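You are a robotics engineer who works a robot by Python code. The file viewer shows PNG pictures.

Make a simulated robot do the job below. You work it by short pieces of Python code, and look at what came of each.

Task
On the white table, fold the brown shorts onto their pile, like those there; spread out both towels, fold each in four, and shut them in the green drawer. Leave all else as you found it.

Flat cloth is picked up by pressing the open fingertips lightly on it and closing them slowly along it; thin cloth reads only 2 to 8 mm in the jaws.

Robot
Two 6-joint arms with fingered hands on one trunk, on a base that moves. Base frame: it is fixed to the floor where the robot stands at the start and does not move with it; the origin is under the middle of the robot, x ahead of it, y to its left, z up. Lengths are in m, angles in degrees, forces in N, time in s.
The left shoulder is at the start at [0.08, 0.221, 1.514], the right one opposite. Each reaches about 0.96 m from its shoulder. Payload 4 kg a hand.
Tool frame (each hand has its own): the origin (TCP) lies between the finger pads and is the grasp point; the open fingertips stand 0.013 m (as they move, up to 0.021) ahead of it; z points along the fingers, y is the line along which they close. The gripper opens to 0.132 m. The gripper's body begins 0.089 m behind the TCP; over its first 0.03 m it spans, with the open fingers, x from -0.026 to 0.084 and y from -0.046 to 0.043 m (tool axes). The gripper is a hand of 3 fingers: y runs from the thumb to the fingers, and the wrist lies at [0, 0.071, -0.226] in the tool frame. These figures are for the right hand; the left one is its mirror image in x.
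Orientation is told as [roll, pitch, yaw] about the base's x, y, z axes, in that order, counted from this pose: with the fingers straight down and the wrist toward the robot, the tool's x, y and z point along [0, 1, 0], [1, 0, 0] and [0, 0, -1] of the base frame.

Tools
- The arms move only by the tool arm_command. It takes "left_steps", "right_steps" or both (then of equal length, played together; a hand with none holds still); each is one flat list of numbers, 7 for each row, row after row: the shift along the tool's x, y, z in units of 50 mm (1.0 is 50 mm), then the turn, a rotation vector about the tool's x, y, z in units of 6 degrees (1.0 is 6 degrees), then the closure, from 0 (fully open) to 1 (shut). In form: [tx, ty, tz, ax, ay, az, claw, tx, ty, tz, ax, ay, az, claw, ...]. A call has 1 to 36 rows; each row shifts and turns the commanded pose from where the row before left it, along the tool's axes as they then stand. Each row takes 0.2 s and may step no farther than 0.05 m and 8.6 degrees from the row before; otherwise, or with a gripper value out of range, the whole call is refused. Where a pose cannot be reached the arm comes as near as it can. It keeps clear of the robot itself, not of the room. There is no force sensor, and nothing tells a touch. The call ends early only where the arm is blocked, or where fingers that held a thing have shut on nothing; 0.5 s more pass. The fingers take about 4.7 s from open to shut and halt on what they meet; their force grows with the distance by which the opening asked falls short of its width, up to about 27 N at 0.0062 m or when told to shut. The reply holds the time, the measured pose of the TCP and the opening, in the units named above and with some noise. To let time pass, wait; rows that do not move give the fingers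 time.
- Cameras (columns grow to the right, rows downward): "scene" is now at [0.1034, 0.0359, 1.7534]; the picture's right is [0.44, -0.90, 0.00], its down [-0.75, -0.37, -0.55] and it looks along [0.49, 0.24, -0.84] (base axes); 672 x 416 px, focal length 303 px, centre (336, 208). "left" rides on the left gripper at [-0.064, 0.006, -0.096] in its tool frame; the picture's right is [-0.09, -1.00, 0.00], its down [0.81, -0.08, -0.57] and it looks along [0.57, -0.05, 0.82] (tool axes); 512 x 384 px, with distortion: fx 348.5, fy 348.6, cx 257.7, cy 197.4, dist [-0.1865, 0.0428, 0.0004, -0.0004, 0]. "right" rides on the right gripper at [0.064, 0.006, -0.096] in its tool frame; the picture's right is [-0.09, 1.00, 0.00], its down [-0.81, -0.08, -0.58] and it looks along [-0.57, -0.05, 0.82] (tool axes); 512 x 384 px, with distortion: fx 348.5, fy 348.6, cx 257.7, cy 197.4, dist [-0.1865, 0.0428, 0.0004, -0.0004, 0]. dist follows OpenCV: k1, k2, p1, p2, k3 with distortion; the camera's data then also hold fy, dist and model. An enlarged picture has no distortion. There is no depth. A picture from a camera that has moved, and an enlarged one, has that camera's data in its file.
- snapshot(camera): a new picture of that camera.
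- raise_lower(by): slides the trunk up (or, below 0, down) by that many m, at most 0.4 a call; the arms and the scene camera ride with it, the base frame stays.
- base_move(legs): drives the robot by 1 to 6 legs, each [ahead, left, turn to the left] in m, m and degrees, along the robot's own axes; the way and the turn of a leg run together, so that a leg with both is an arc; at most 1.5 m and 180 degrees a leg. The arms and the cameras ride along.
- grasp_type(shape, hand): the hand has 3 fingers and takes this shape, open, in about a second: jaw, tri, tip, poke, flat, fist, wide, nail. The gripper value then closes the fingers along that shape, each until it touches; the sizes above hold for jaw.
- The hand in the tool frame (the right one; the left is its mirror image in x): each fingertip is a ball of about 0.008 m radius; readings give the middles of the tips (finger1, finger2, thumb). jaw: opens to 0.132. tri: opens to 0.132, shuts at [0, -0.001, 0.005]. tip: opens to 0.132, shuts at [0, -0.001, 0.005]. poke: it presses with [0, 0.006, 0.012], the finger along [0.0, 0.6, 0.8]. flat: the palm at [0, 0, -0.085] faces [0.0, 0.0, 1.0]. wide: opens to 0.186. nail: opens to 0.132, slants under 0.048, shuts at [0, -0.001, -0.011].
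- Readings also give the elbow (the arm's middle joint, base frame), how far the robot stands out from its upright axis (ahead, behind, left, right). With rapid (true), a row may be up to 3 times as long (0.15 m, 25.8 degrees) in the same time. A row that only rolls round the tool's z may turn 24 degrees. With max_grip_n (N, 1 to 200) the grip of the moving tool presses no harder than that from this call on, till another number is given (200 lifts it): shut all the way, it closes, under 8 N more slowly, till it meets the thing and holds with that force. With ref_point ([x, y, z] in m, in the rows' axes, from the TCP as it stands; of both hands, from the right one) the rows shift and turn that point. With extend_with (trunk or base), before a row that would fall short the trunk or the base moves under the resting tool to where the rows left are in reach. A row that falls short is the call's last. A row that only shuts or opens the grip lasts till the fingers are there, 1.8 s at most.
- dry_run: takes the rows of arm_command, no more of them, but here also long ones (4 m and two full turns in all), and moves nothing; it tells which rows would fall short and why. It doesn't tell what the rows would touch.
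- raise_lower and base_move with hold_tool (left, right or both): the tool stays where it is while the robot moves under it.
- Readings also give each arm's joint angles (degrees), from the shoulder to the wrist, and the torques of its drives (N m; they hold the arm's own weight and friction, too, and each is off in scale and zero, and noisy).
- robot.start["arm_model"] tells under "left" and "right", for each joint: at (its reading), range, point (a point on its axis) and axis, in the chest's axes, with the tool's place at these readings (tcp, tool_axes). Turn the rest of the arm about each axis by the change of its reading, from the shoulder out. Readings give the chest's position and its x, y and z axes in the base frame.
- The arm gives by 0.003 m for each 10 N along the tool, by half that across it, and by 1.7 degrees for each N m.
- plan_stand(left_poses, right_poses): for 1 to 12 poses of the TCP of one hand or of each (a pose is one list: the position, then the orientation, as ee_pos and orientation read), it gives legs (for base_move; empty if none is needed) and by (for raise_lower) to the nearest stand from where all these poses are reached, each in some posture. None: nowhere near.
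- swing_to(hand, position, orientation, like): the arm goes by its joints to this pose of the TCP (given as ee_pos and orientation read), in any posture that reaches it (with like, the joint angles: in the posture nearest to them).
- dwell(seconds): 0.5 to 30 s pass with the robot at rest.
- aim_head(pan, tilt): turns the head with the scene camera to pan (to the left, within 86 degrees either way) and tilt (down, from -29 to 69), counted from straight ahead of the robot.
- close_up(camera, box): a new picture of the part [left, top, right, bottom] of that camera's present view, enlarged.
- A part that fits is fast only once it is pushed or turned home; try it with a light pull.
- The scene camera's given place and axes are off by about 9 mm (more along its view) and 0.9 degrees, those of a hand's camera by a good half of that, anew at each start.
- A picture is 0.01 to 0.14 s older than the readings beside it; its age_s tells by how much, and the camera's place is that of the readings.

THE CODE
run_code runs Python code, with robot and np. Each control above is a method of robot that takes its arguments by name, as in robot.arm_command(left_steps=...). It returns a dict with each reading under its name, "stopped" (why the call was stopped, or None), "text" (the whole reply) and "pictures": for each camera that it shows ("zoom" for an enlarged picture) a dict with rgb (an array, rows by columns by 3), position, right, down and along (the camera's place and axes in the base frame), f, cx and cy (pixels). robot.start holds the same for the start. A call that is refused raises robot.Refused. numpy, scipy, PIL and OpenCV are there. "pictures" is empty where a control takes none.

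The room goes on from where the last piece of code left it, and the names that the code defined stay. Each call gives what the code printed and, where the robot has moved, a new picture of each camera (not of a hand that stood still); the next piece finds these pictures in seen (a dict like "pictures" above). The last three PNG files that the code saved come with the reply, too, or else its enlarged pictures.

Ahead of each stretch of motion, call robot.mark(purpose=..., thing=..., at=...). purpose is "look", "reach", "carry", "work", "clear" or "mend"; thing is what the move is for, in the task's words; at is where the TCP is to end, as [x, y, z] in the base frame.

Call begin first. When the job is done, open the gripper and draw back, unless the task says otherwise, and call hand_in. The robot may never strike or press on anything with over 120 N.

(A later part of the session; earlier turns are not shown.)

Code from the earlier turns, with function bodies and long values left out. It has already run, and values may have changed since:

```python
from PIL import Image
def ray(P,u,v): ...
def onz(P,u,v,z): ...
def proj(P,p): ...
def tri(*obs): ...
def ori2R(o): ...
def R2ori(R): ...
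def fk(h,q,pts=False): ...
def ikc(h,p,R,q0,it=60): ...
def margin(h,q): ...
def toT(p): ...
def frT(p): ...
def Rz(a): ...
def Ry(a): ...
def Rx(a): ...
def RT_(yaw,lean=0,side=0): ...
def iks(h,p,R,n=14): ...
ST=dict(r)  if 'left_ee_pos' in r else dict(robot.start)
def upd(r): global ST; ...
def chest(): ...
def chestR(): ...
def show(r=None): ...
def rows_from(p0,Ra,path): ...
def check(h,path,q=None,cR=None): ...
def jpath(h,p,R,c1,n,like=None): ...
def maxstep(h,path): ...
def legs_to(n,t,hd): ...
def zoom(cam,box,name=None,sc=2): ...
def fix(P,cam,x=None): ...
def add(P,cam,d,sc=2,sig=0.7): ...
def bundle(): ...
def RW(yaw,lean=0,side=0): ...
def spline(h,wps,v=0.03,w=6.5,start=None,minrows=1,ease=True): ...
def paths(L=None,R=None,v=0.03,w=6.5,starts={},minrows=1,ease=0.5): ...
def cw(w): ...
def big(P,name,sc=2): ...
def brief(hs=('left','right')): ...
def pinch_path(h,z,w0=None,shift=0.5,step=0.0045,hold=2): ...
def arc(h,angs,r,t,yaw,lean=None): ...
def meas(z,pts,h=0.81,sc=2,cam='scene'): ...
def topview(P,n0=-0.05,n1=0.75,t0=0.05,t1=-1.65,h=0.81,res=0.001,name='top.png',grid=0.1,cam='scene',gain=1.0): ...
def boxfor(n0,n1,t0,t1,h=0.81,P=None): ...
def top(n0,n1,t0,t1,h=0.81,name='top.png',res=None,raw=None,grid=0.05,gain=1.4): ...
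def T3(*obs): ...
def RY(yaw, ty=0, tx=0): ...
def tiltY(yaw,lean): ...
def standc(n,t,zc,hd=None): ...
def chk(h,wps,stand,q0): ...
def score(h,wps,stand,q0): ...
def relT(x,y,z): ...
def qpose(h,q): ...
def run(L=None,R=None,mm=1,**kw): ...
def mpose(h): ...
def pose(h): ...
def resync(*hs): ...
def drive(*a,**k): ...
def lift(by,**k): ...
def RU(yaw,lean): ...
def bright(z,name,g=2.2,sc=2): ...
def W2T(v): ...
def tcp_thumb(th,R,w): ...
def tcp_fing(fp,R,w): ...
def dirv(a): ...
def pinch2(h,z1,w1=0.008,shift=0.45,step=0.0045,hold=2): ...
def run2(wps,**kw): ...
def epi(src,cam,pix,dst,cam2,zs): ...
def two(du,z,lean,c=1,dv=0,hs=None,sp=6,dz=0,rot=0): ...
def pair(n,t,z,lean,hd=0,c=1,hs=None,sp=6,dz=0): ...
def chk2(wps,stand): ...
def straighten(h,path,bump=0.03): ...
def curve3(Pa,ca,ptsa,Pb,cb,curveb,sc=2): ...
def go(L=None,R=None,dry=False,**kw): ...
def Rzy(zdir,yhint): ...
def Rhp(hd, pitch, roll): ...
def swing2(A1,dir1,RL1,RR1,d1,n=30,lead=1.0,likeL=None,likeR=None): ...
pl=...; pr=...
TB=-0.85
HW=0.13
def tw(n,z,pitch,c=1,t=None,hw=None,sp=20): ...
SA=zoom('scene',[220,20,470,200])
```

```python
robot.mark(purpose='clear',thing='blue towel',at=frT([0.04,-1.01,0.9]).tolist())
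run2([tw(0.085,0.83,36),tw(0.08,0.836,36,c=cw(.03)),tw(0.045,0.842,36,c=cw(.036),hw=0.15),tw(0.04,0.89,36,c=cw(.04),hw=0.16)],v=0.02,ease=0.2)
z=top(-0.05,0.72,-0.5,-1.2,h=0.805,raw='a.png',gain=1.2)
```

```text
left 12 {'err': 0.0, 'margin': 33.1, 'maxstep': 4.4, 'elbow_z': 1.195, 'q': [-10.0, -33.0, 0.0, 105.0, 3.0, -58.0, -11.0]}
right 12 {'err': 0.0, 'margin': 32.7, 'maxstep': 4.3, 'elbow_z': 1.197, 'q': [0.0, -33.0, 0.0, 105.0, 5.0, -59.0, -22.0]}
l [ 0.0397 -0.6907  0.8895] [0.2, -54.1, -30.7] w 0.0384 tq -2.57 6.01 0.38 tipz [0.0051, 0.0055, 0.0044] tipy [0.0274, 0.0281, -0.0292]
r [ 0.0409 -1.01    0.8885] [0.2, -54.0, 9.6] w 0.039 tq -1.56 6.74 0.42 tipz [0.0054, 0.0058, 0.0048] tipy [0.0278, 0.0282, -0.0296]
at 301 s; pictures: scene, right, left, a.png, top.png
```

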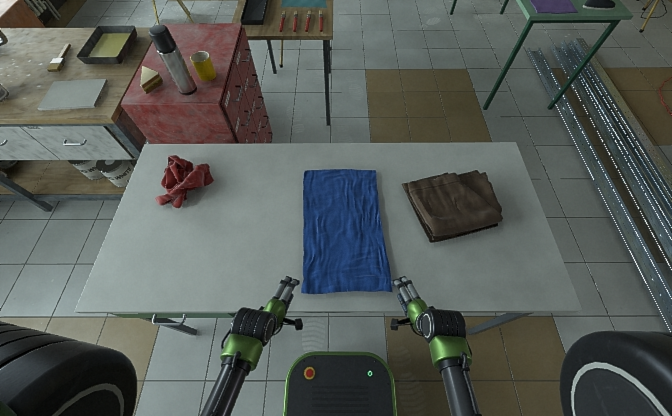

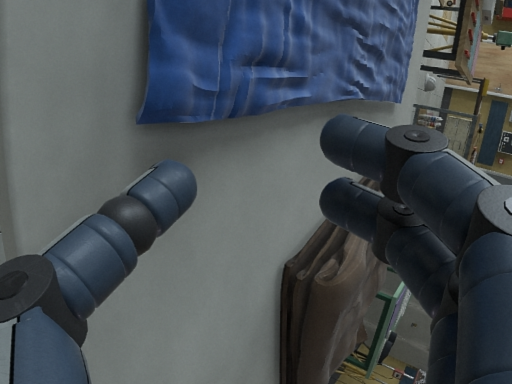

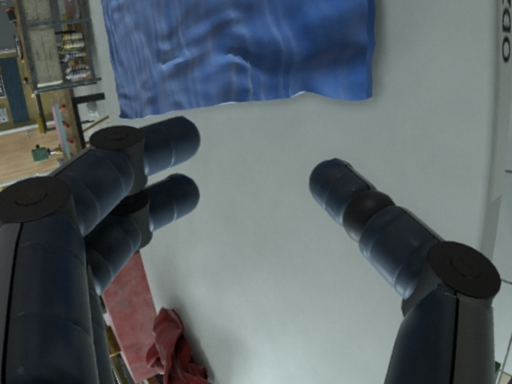

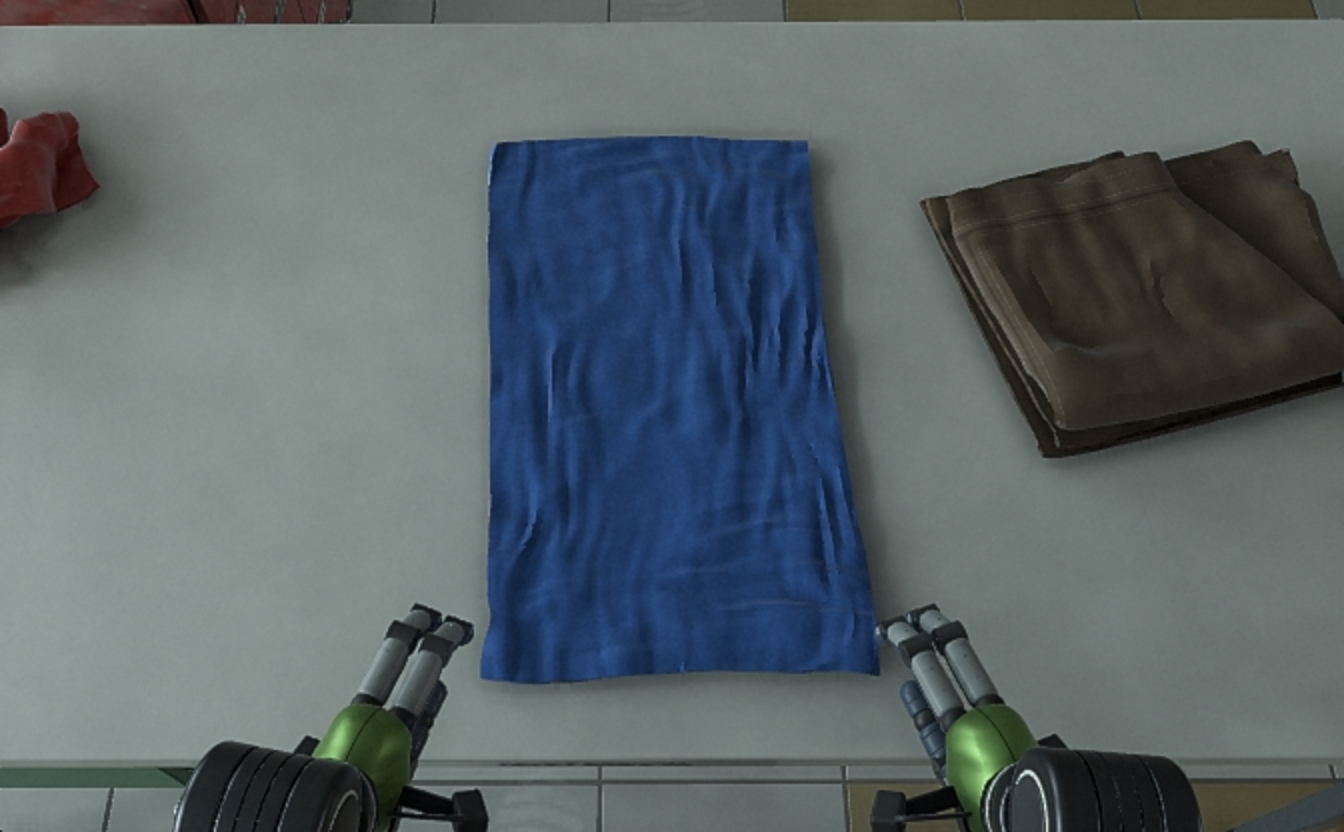

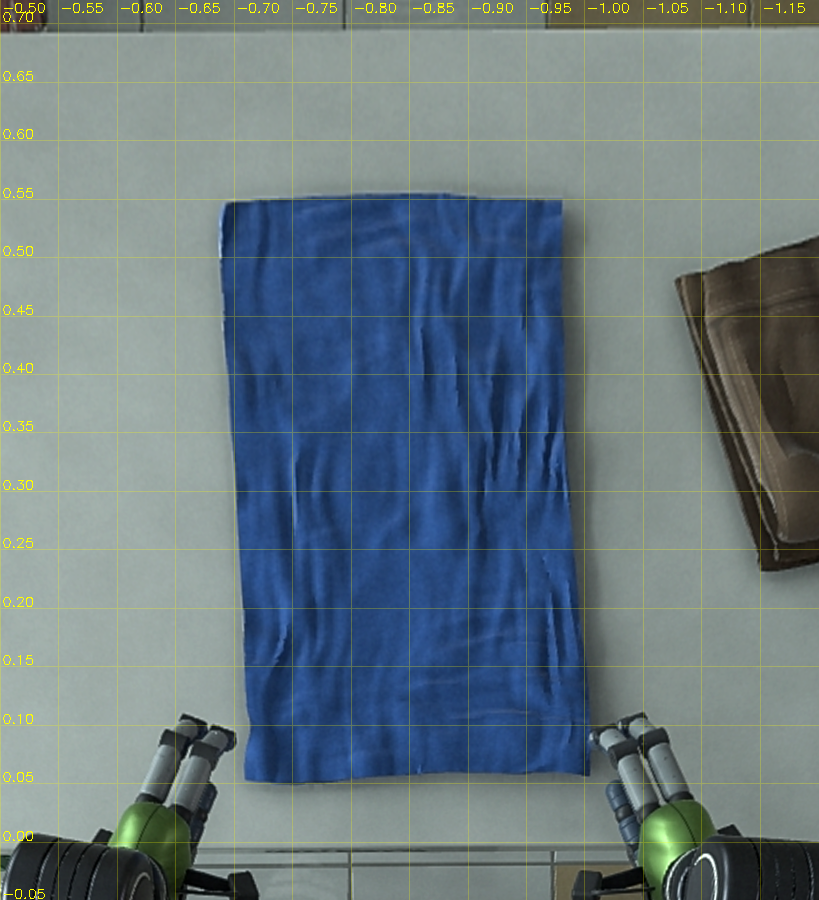

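```python
robot.mark(purpose='reach',thing='red towel',at=frT([0.15,-0.51,0.89]).tolist())
drive(-0.2,-0.345);show()
SR2=zoom('scene',[255,150,355,220]);bright(SR2,'a.png',g=1.3)
```

```text
t 304.1 stopped None base [0.5155, 0.3922, -10.5] baseT [-0.2007 -0.3458] chest z 1.5576
  left T [ 0.1499 -0.2022  0.8898] ori [0.3, -54.1, -31.0] w 0.0386 q [-11.5, -33.1, 0.0, 104.8, 2.3, -57.8, -9.6]
     tips [[-0.0108, 0.0274, 0.0051], [0.0113, 0.0281, 0.0055], [0.0001, -0.0292, 0.0044]] tq [0.4, -3.05, -0.08, 5.99, 0.08, 0.35, 0.08]
  right T [ 0.1492 -0.5211  0.8884] ori [0.2, -54.1, 9.4] w 0.039 q [0.9, -33.3, 0.0, 104.7, 6.0, -58.4, -23.6]
     tips [[0.012, 0.0278, 0.0054], [-0.0125, 0.0282, 0.0058], [-0.0005, -0.0296, 0.0048]] tq [0.04, -2.49, -0.2, 7.18, 0.29, 0.4, 0.01]
at 304 s; pictures: scene, right, left, a.png
```

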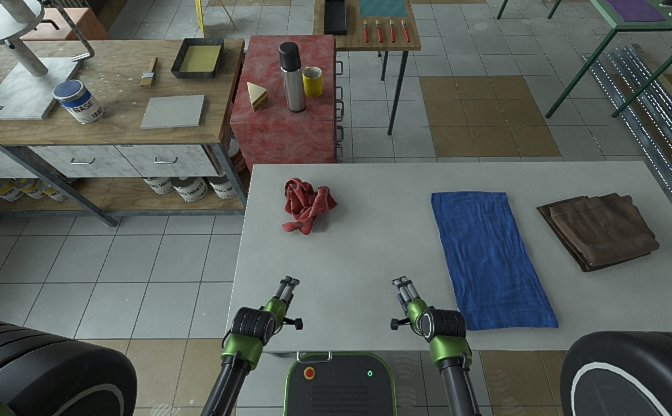

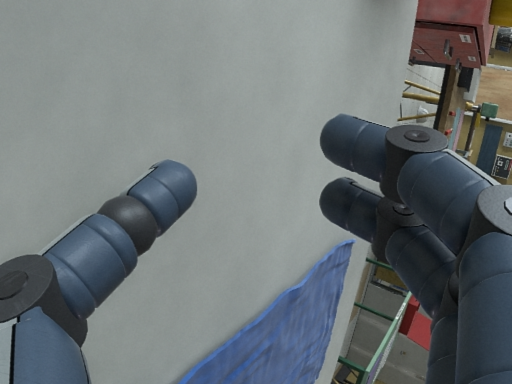

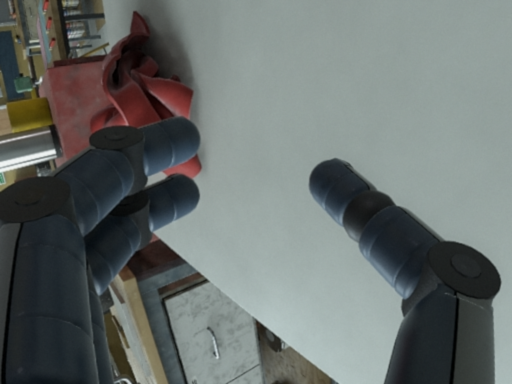

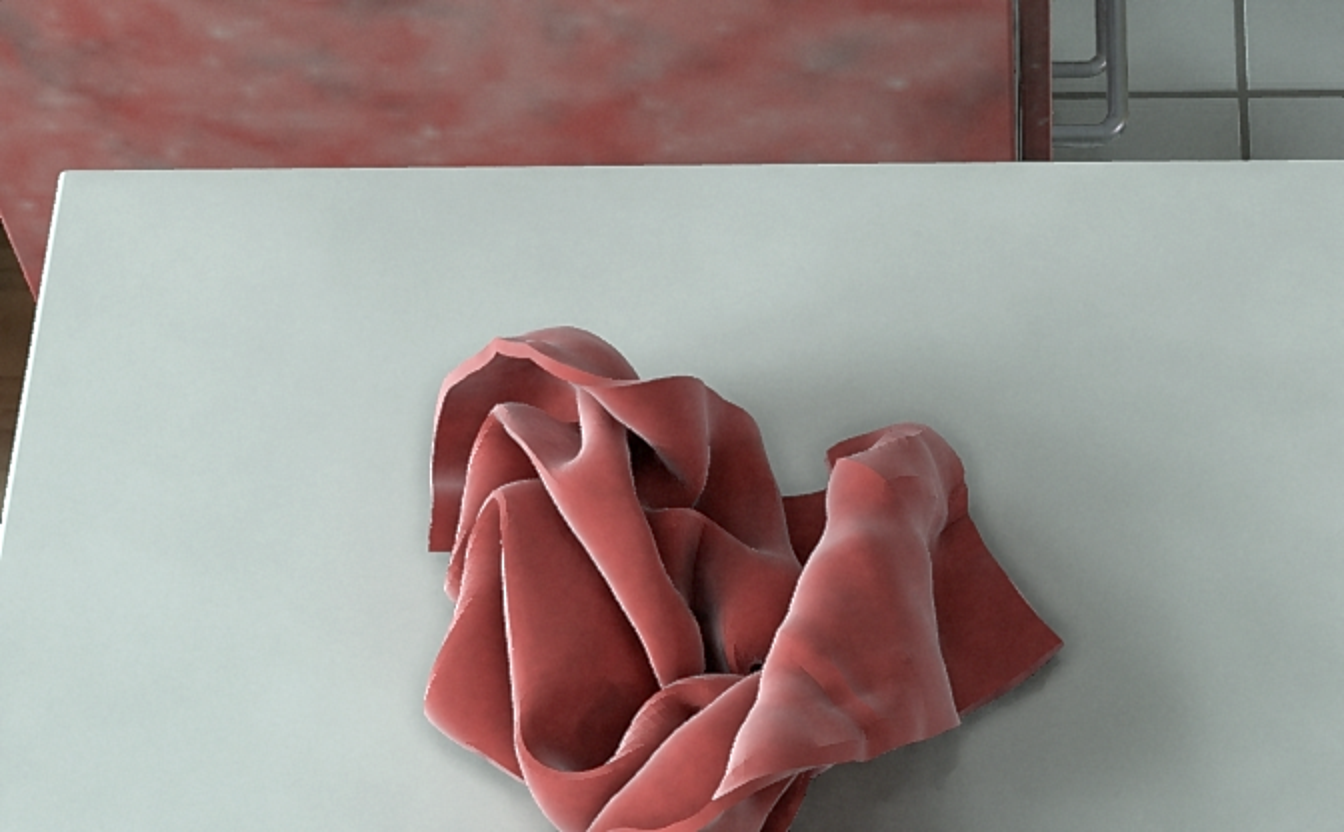

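```python
import inspect, time
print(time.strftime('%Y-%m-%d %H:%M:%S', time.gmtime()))
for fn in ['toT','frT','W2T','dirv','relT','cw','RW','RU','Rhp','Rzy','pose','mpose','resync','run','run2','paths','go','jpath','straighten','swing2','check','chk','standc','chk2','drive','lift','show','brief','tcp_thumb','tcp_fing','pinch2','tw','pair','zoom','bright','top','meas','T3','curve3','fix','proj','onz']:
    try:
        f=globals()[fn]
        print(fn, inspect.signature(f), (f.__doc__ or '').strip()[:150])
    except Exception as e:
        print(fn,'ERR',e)
s=robot.snapshot(camera='scene')
P0=s['pictures']['scene']
bright(P0,'sc',1.0)
```

```text
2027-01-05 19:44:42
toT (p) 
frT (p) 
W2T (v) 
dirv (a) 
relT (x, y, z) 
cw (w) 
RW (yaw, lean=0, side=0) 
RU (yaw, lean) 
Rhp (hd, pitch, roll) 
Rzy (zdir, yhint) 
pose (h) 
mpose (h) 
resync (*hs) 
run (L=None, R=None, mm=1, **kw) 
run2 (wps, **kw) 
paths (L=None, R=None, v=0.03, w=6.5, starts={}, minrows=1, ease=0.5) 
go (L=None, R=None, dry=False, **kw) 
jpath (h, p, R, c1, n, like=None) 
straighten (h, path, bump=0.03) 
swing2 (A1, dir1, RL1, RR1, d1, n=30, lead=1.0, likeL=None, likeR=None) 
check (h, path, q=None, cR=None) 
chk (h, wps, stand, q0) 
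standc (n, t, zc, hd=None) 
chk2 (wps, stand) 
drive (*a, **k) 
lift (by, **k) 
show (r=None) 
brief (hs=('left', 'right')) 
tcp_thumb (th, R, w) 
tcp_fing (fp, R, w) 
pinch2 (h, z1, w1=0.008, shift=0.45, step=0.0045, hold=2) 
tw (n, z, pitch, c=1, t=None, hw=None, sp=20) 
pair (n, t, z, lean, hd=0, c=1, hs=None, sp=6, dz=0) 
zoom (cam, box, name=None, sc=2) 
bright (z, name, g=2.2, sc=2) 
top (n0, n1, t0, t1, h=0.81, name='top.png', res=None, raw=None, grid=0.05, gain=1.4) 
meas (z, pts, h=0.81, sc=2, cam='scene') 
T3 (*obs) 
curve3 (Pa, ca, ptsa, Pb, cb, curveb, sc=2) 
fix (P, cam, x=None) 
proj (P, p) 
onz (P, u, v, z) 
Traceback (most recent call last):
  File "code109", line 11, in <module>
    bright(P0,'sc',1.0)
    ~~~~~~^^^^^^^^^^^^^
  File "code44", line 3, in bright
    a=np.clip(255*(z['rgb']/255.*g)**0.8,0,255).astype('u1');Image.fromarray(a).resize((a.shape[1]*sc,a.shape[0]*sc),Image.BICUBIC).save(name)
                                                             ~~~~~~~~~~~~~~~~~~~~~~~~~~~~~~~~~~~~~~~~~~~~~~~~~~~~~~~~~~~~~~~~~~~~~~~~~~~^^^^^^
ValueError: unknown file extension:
at 304 s; pictures: none, as the robot has not moved
```

```python
bright(P0,'sc.png',1.0)
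top(0.3,0.7,-0.05,-0.45,h=0.82,name='top.png')
pr=[proj(P0,frT(np.array(p))) for p in [(0.3,-0.05,0.81),(0.3,-0.45,0.81),(0.7,-0.05,0.81),(0.7,-0.45,0.81)]]
print(pr)
brief()
```

```text
[array([250.2204, 250.7186]), array([365.4702, 250.2824]), array([263.5933, 160.0284]), array([360.4117, 159.6808])]
l [ 0.1499 -0.2022  0.8898] [0.3, -54.1, -31.0] w 0.0386 tq -3.05 5.99 0.35 tipz [0.0051, 0.0055, 0.0044] tipy [0.0274, 0.0281, -0.0292]
r [ 0.1492 -0.5211  0.8884] [0.2, -54.1, 9.4] w 0.039 tq -2.49 7.18 0.4 tipz [0.0054, 0.0058, 0.0048] tipy [0.0278, 0.0282, -0.0296]
at 304 s; pictures: sc.png, top.png
```

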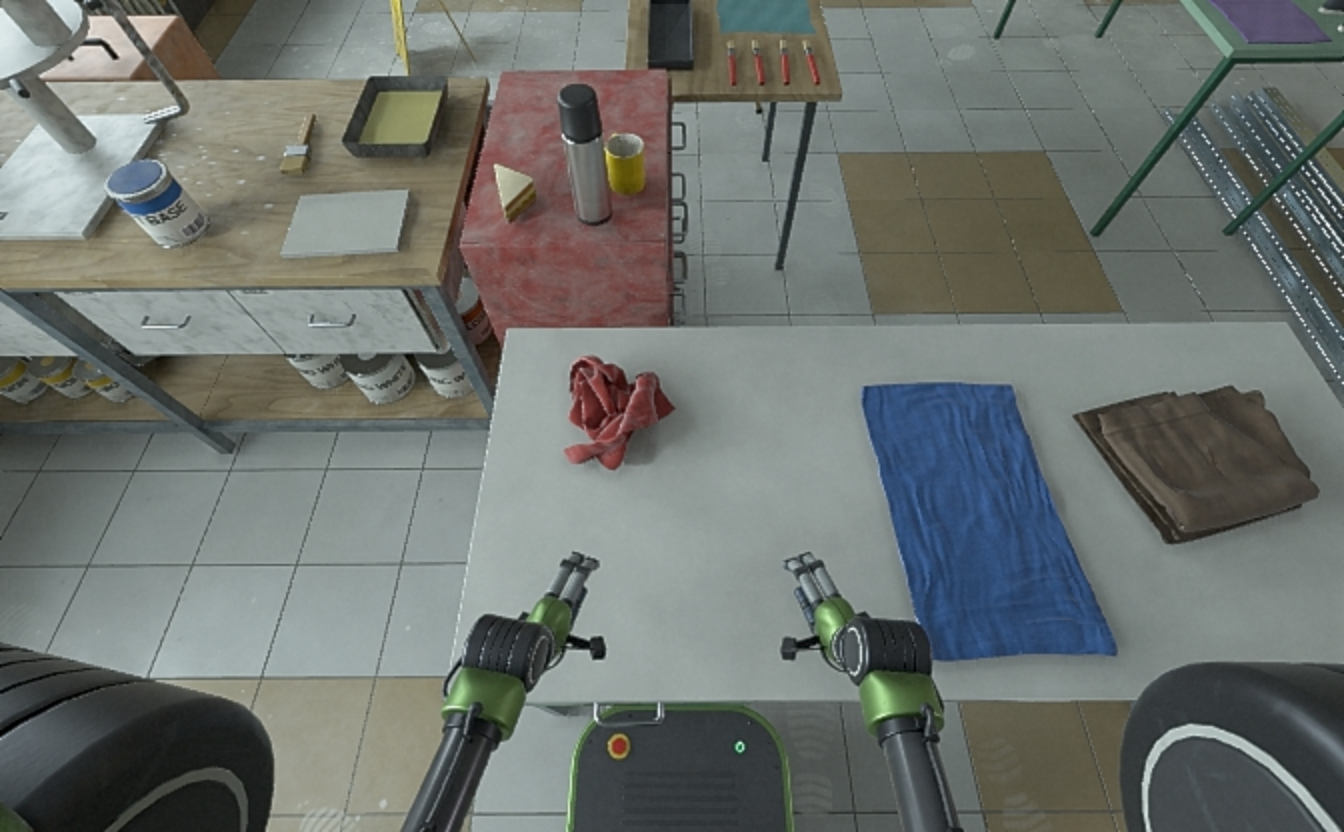

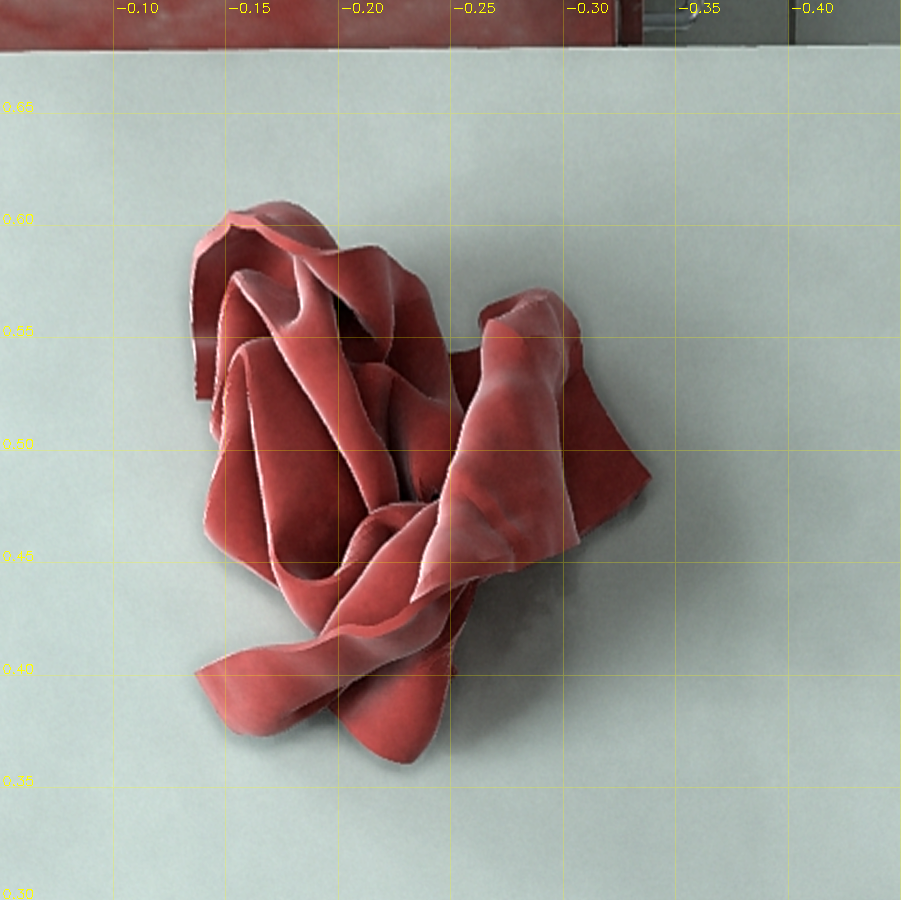

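```python
out={}
for h in ['left','right']:
    P=robot.snapshot(camera=h)['pictures'][h]
    out[h]=P
    pr=np.array([proj(P,frT(np.array(p))) for p in [(0.35,-0.12,0.80),(0.35,-0.35,0.80),(0.6,-0.12,0.88),(0.6,-0.35,0.88),(0.35,-0.12,0.88),(0.35,-0.35,0.88)]])
    print(h,pr.round())
    bright(P,h+'.png',1.3)
```

```text
left [[222. 207.]
 [186. -40.]
 [ 95. 186.]
 [ 61.  28.]
 [145. 233.]
 [ 92. -43.]]
right [[  467.  -843.]
 [  331.   -65.]
 [  499.  -183.]
 [  457.    12.]
 [ 1256. -2538.]
 [  425.   -71.]]
at 304 s; pictures: left.png, right.png
```

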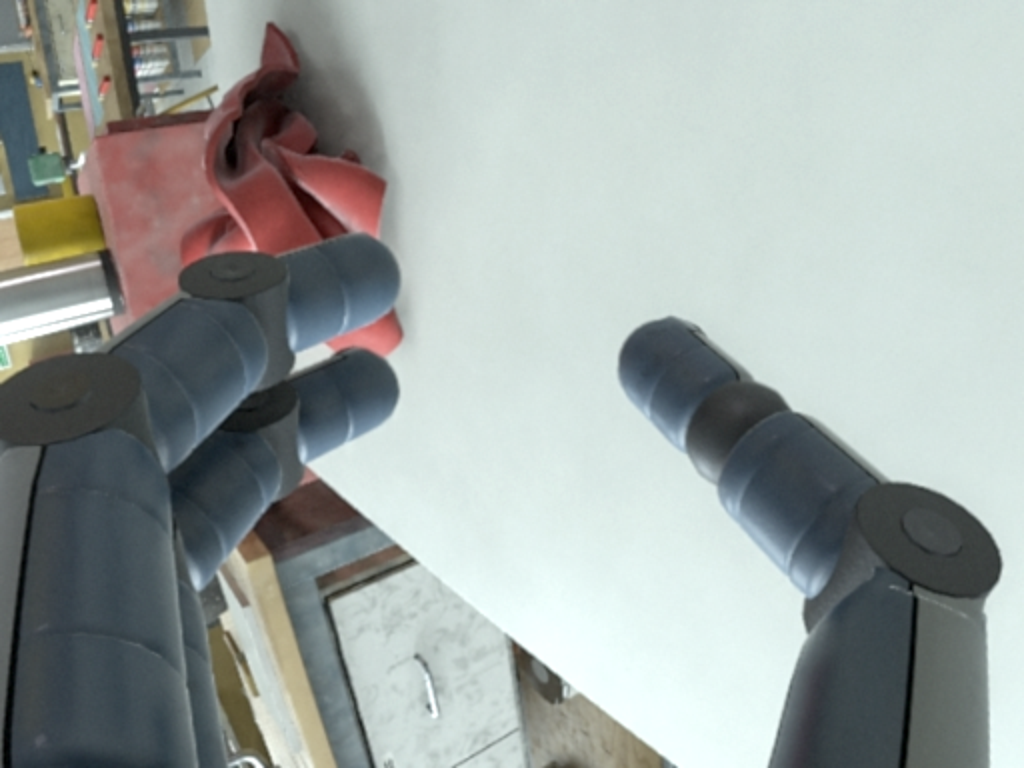

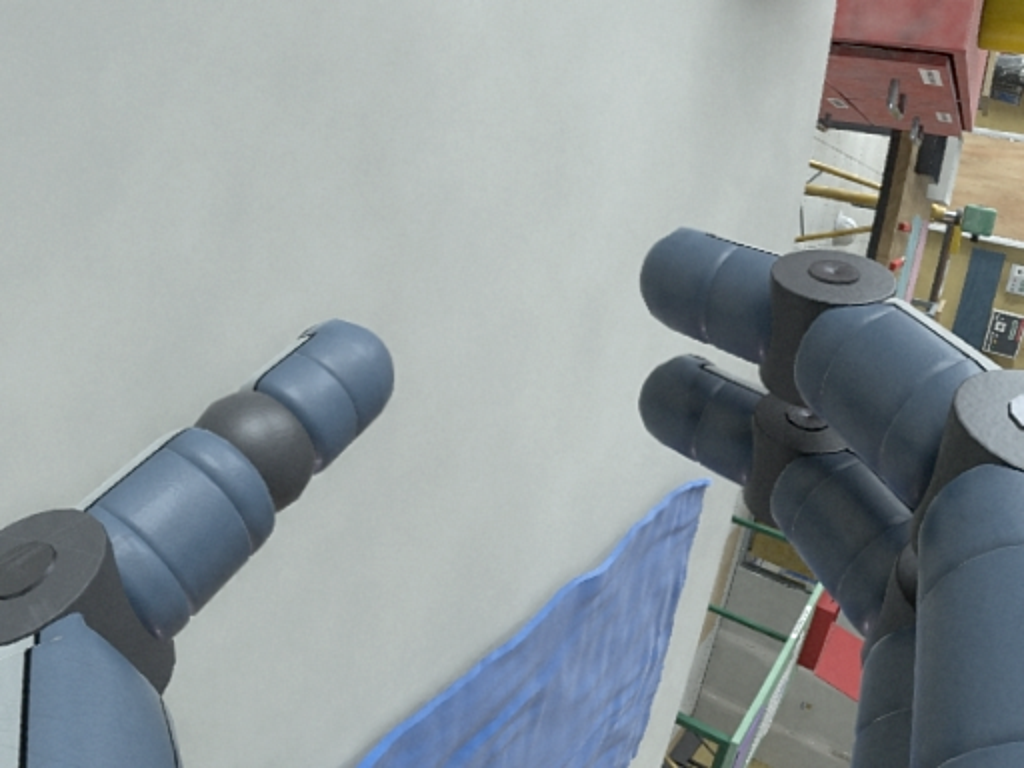

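```python
ZL=zoom('left',[70,0,230,130],'zl.png')
im=Image.open('zl.png').rotate(-90,expand=True); im.save('zl.png')
ZS=zoom('scene',[272,170,352,240],'zs.png')
print(ZL.keys() if hasattr(ZL,'keys') else type(ZL))
```

```text
dict_keys(['position', 'right', 'down', 'along', 'f', 'cx', 'cy', 'age_s', 'rgb'])
at 304 s; pictures: zl.png, zs.png
```

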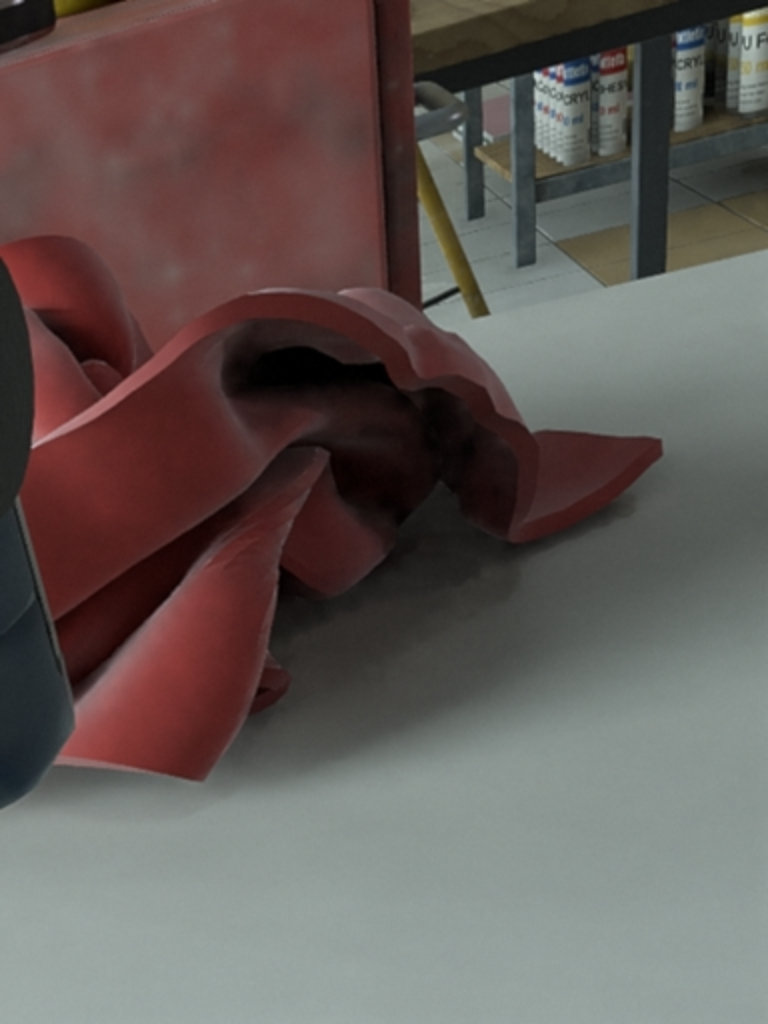

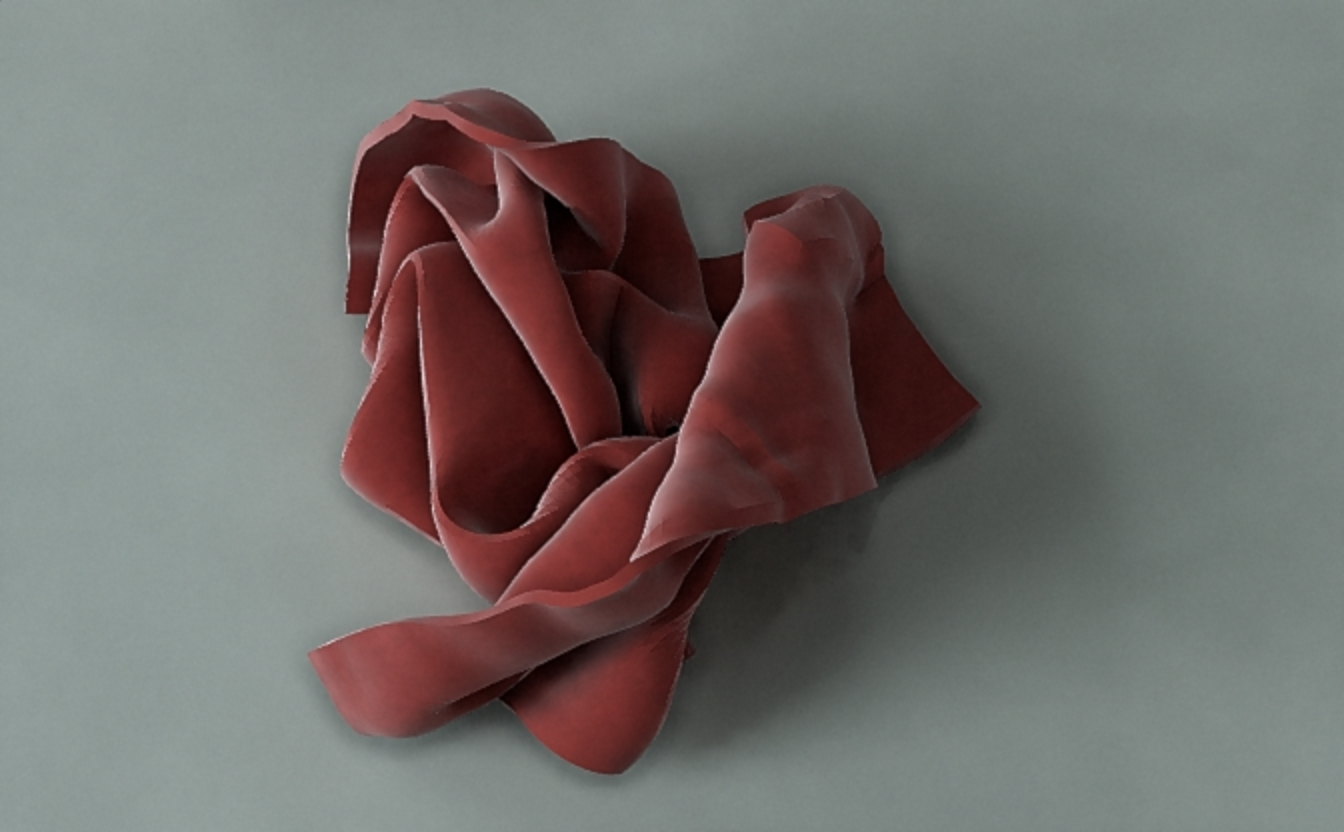

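```python
print(ST['left_joint angles'],ST['right_joint angles'])
for zc in (1.30,1.36,1.42):
    st=standc(-0.2007,-0.3458,zc)
    print('zc',zc)
    for yaw,lean in ((80,15),(90,12),(110,12),(130,8)):
        print('  R',yaw,lean,chk('right',[((0.25,-0.48,0.95),Rhp(30,50,0)),((0.40,-0.40,0.93),RU(yaw*0.7,lean+10)),((0.487,-0.335,0.90),RU(yaw,lean)),((0.49,-0.33,0.815),RU(yaw,lean))],st,ST['right_joint angles']))
    for yaw,lean in ((0,15),(20,10),(40,0),(63,0),(63,-8)):
        print('  L',yaw,lean,chk('left',[((0.25,-0.17,0.95),Rhp(-10,50,0)),((0.34,-0.15,0.93),RU(yaw*0.6,lean+15)),((0.39,-0.15,0.90),RU(yaw,lean)),((0.395,-0.15,0.815),RU(yaw,lean))],st,ST['left_joint angles']))
```

```text
[-11.5, -33.1, 0.0, 104.8, 2.3, -57.8, -9.6] [0.9, -33.3, 0.0, 104.7, 6.0, -58.4, -23.6]
zc 1.3
  R 80 15 XX0 XX0 XX0 ok13 [ -22.   52.   37.  -21. -102.  -60.]
  R 90 12 XX0 XX0 ok3 ok17 [-23.  53.  34. -26. -98. -68.]
  R 110 12 XX0 XX0 ok11 ok24 [-23.  50.  39. -28. -91. -87.]
  R 130 8 XX0 XX0 ok19 ok31 [ -25.   47.   46.  -31.  -84. -104.]
  L 0 15 XX0 XX0 XX0 XX0 [  -3.   24.   88.    2. -115.    3.]
  L 20 10 XX0 XX0 XX0 XX0 [  -1.   27.   83.   15. -115.   30.]
  L 40 0 XX0 XX0 XX0 XX0 [   3.   32.   73.   32. -115.   54.]
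  L 63 0 XX0 XX0 XX0 XX0 [   4.   28.   78.   40. -115.   76.]
  L 63 -8 XX0 XX0 XX0 XX0 [   7.   30.   72.   47. -115.   75.]
zc 1.36
  R 80 15 XX0 XX0 ok8 XX19 [-22.  55.  21. -21. -89. -55.]
  R 90 12 XX0 XX0 ok11 XX7 [-23.  60.   9. -26. -82. -60.]
  R 110 12 XX0 XX0 ok19 XX13 [-23.  57.  15. -29. -76. -79.]
  R 130 8 XX0 XX0 ok26 ok26 [-25.  51.  28. -32. -72. -97.]
  L 0 15 XX0 XX0 XX0 XX0 [  -3.   23.   78.    1. -115.    3.]
  L 20 10 XX0 XX0 XX0 XX0 [  -1.   26.   72.   13. -115.   26.]
  L 40 0 XX0 XX0 XX0 XX0 [   2.   31.   63.   28. -115.   47.]
  L 63 0 XX0 XX0 XX0 ok1 [   4.   27.   69.   37. -114.   69.]
  L 63 -8 XX0 XX0 XX0 XX0 [   7.   30.   62.   43. -115.   67.]
zc 1.42
  R 80 15 XX0 XX0 ok20 XX26 [-22.  47.  29. -20. -89. -55.]
  R 90 12 XX0 XX0 ok23 XX23 [-23.  49.  25. -25. -85. -62.]
  R 110 12 XX0 XX0 ok29 XX0 [-23.  59.   2. -30. -66. -74.]
  R 130 8 XX0 ok3 ok36 XX0 [-25.  59.   2. -36. -57. -87.]
  L 0 15 XX0 XX0 XX0 ok0 [  -3.   23.   67.    1. -115.    3.]
  L 20 10 XX0 XX0 XX0 XX0 [  -1.   27.   61.   12. -115.   24.]
  L 40 0 XX0 XX0 XX0 ok2 [   2.   33.   49.   25. -113.   41.]
  L 63 0 XX0 XX0 XX0 ok10 [   4.   28.   57.   35. -105.   62.]
  L 63 -8 XX0 XX0 XX0 ok8 [   7.   32.   48.   40. -107.   59.]
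at 304 s; pictures: none, as the robot has not moved
```

```python
for zc in (1.32,1.34,1.36):
    st=standc(-0.2007,-0.3458,zc)
    print('zc',zc)
    for yaw,lean,side in ((90,5,15),(95,0,15),(100,8,15),(110,5,12)):
        print('  R',yaw,lean,side,chk('right',[((0.487,-0.335,0.87),RW(yaw,lean,side)),((0.49,-0.33,0.815),RW(yaw,lean,side))],st,[-23,53,0,34,-26,-98,-68]))
    for yaw,lean,side in ((63,10,0),(75,10,0),(75,15,0),(75,12,-8),(85,15,-8),(85,15,0)):
        print('  L',yaw,lean,side,chk('left',[((0.39,-0.15,0.87),RW(yaw,lean+8,side)),((0.395,-0.15,0.815),RW(yaw,lean,side))],st,[4,28,0,69,37,-110,69]))
```

```text
zc 1.32
  R 90 5 15 ok10 ok19 [-23.  46.  44. -25. -96. -66.]
  R 95 0 15 ok12 ok22 [-22.  50.  36. -24. -93. -72.]
  R 100 8 15 ok15 ok23 [-24.  41.  53. -28. -92. -73.]
  R 110 5 12 ok19 ok27 [-24.  41.  52. -31. -88. -82.]
  L 63 10 0 XX0 ok0 [   4.   21.   85.   38. -115.   69.]
  L 75 10 0 ok5 ok7 [   5.   19.   88.   40. -108.   79.]
  L 75 15 0 ok9 ok10 [   5.   16.   92.   40. -105.   76.]
  L 75 12 -8 ok7 ok8 [   9.   18.   87.   48. -107.   76.]
  L 85 15 -8 ok16 ok16 [  9.  14.  92.  50. -99.  82.]
  L 85 15 0 ok15 ok16 [  6.  14.  94.  41. -99.  84.]
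zc 1.34
  R 90 5 15 ok13 ok23 [-23.  47.  39. -25. -92. -64.]
  R 95 0 15 ok15 ok27 [-22.  52.  29. -24. -88. -70.]
  R 100 8 15 ok18 ok26 [-24.  41.  49. -28. -89. -71.]
  R 110 5 12 ok21 ok30 [-24.  42.  48. -31. -85. -81.]
  L 63 10 0 ok1 ok3 [   4.   20.   83.   37. -112.   67.]
  L 75 10 0 ok8 ok9 [   5.   18.   85.   40. -106.   77.]
  L 75 15 0 ok11 ok12 [   5.   15.   89.   40. -103.   74.]
  L 75 12 -8 ok10 ok10 [   9.   17.   85.   48. -105.   74.]
  L 85 15 -8 ok18 ok18 [  9.  14.  89.  49. -97.  80.]
  L 85 15 0 ok18 ok18 [  6.  13.  91.  41. -97.  82.]
zc 1.36
  R 90 5 15 ok16 ok27 [-23.  49.  32. -25. -88. -62.]
  R 95 0 15 ok18 ok11 [-22.  58.  13. -25. -79. -66.]
  R 100 8 15 ok20 ok30 [-24.  42.  45. -28. -85. -70.]
  R 110 5 12 ok24 ok33 [-24.  43.  43. -31. -82. -78.]
  L 63 10 0 ok3 ok6 [   4.   20.   80.   36. -109.   65.]
  L 75 10 0 ok10 ok12 [   5.   18.   83.   39. -103.   75.]
  L 75 15 0 ok14 ok15 [   5.   15.   87.   39. -100.   72.]
  L 75 12 -8 ok12 ok12 [   9.   17.   82.   47. -103.   71.]
  L 85 15 -8 ok20 ok20 [  9.  13.  86.  49. -95.  77.]
  L 85 15 0 ok20 ok21 [  6.  13.  89.  41. -94.  80.]
at 304 s; pictures: none, as the robot has not moved
```

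```python
RRc=RW(90,5,15); RLc=RW(70,10,0)
print(W2T(RRc[:,2]),W2T(RRc[:,1]),W2T(RLc[:,2]),W2T(RLc[:,1]))
dz=1.5576-1.36
pL=np.array([0.385,-0.150,0.878+dz]); pR=np.array([0.485,-0.340,0.878+dz])
L=straighten('left',jpath('left',frT(pL),RLc,cw(0.046),16,like=[5,10,0,95,40,-105,72]),0.0)
R_=straighten('right',jpath('right',frT(pR),RRc,cw(0.036),16,like=[-23,42,0,50,-25,-98,-62]),0.0)
print(check('left',L),check('right',R_))
for a,b in zip(L,R_): print(toT(a[0]),toT(b[0]))
```

```text
[ 0.0872  0.2578 -0.9623] [0.     0.9659 0.2588] [ 0.1736 -0.     -0.9848] [0.3368 0.9397 0.0594]
{'err': np.float64(0.0), 'margin': np.float64(1.1), 'maxstep': np.float64(7.1), 'elbow_z': np.float64(1.182), 'q': [5.0, 19.0, 0.0, 91.0, 41.0, -114.0, 77.0]} {'err': np.float64(0.0), 'margin': np.float64(11.0), 'maxstep': np.float64(7.2), 'elbow_z': np.float64(1.181), 'q': [-22.0, 45.0, 0.0, 50.0, -25.0, -100.0, -69.0]}
[ 0.1585 -0.2003  0.8966] [ 0.1616 -0.5145  0.8953]
[ 0.1696 -0.1978  0.9054] [ 0.1774 -0.5059  0.9041]
[ 0.1828 -0.1949  0.9158] [ 0.1962 -0.4958  0.9146]
[ 0.1976 -0.1916  0.9275] [ 0.2174 -0.4843  0.9264]
[ 0.2139 -0.188   0.9404] [ 0.2406 -0.4718  0.9394]
[ 0.2312 -0.1842  0.954 ] [ 0.2653 -0.4585  0.9531]
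[ 0.2491 -0.1802  0.9682] [ 0.2909 -0.4447  0.9674]
[ 0.2674 -0.1761  0.9827] [ 0.3171 -0.4306  0.982 ]
[ 0.2857 -0.172   0.9972] [ 0.3432 -0.4165  0.9966]
[ 0.3037 -0.168   1.0114] [ 0.3689 -0.4026  1.0109]
[ 0.321  -0.1642  1.025 ] [ 0.3936 -0.3893  1.0246]
[ 0.3372 -0.1606  1.0379] [ 0.4168 -0.3768  1.0376]
[ 0.3521 -0.1573  1.0496] [ 0.438  -0.3653  1.0494]
[ 0.3653 -0.1544  1.06  ] [ 0.4568 -0.3552  1.0599]
[ 0.3763 -0.1519  1.0688] [ 0.4726 -0.3467  1.0687]
[ 0.385  -0.15    1.0756] [ 0.485  -0.34    1.0756]
at 304 s; pictures: none, as the robot has not moved
```

```python
RLh=RW(74,14,0)
L=straighten('left',jpath('left',frT(pL),RLh,cw(0.046),16,like=[5,10,0,95,40,-105,72]),0.0)
print(check('left',L))
robot.mark(purpose='reach',thing='red towel',at=frT([0.485,-0.34,0.878]).tolist())
go(L,R_)
r=lift(-dz)
brief(); show()
PL=robot.snapshot(camera='left')['pictures']['left']; PR=robot.snapshot(camera='right')['pictures']['right']
bright(PL,'l.png',1.4);bright(PR,'r.png',1.6)
PS=zoom('scene',[236,70,416,200],'s.png')
```

```text
{'err': np.float64(0.0), 'margin': np.float64(5.8), 'maxstep': np.float64(7.1), 'elbow_z': np.float64(1.181), 'q': [6.0, 16.0, 0.0, 95.0, 41.0, -109.0, 78.0]}
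l [ 0.3852 -0.149   0.8787] [-13.4, -3.8, 64.0] w 0.044 tq 16.79 6.47 0.12 tipz [0.0043, 0.0059, 0.004] tipy [0.0306, 0.0316, -0.0309]
r [ 0.4858 -0.3389  0.8791] [-4.9, -15.0, 79.4] w 0.0358 tq 22.8 7.81 0.0 tipz [0.0056, 0.0051, 0.0046] tipy [0.0258, 0.0257, -0.0269]
t 311.5 stopped None base [0.5155, 0.3925, -10.5] baseT [-0.2007 -0.3455] chest z 1.3604
  left T [ 0.3852 -0.149   0.8787] ori [-13.4, -3.8, 64.0] w 0.044 q [5.3, 15.5, 0.0, 96.9, 40.9, -109.7, 79.2]
     tips [[-0.0119, 0.0306, 0.0043], [0.0123, 0.0316, 0.0059], [0.001, -0.0309, 0.004]] tq [0.67, 16.79, 0.09, 6.47, 0.7, 0.12, -0.06]
  right T [ 0.4858 -0.3389  0.8791] ori [-4.9, -15.0, 79.4] w 0.0358 q [-22.2, 43.5, 0.0, 53.2, -25.2, -101.6, -69.6]
     tips [[0.0123, 0.0258, 0.0056], [-0.0124, 0.0257, 0.0051], [0.0, -0.0269, 0.0046]] tq [-0.05, 22.8, -0.01, 7.81, -0.28, 0.0, 0.01]
at 312 s; pictures: scene, right, left, l.png, r.png, s.png
```

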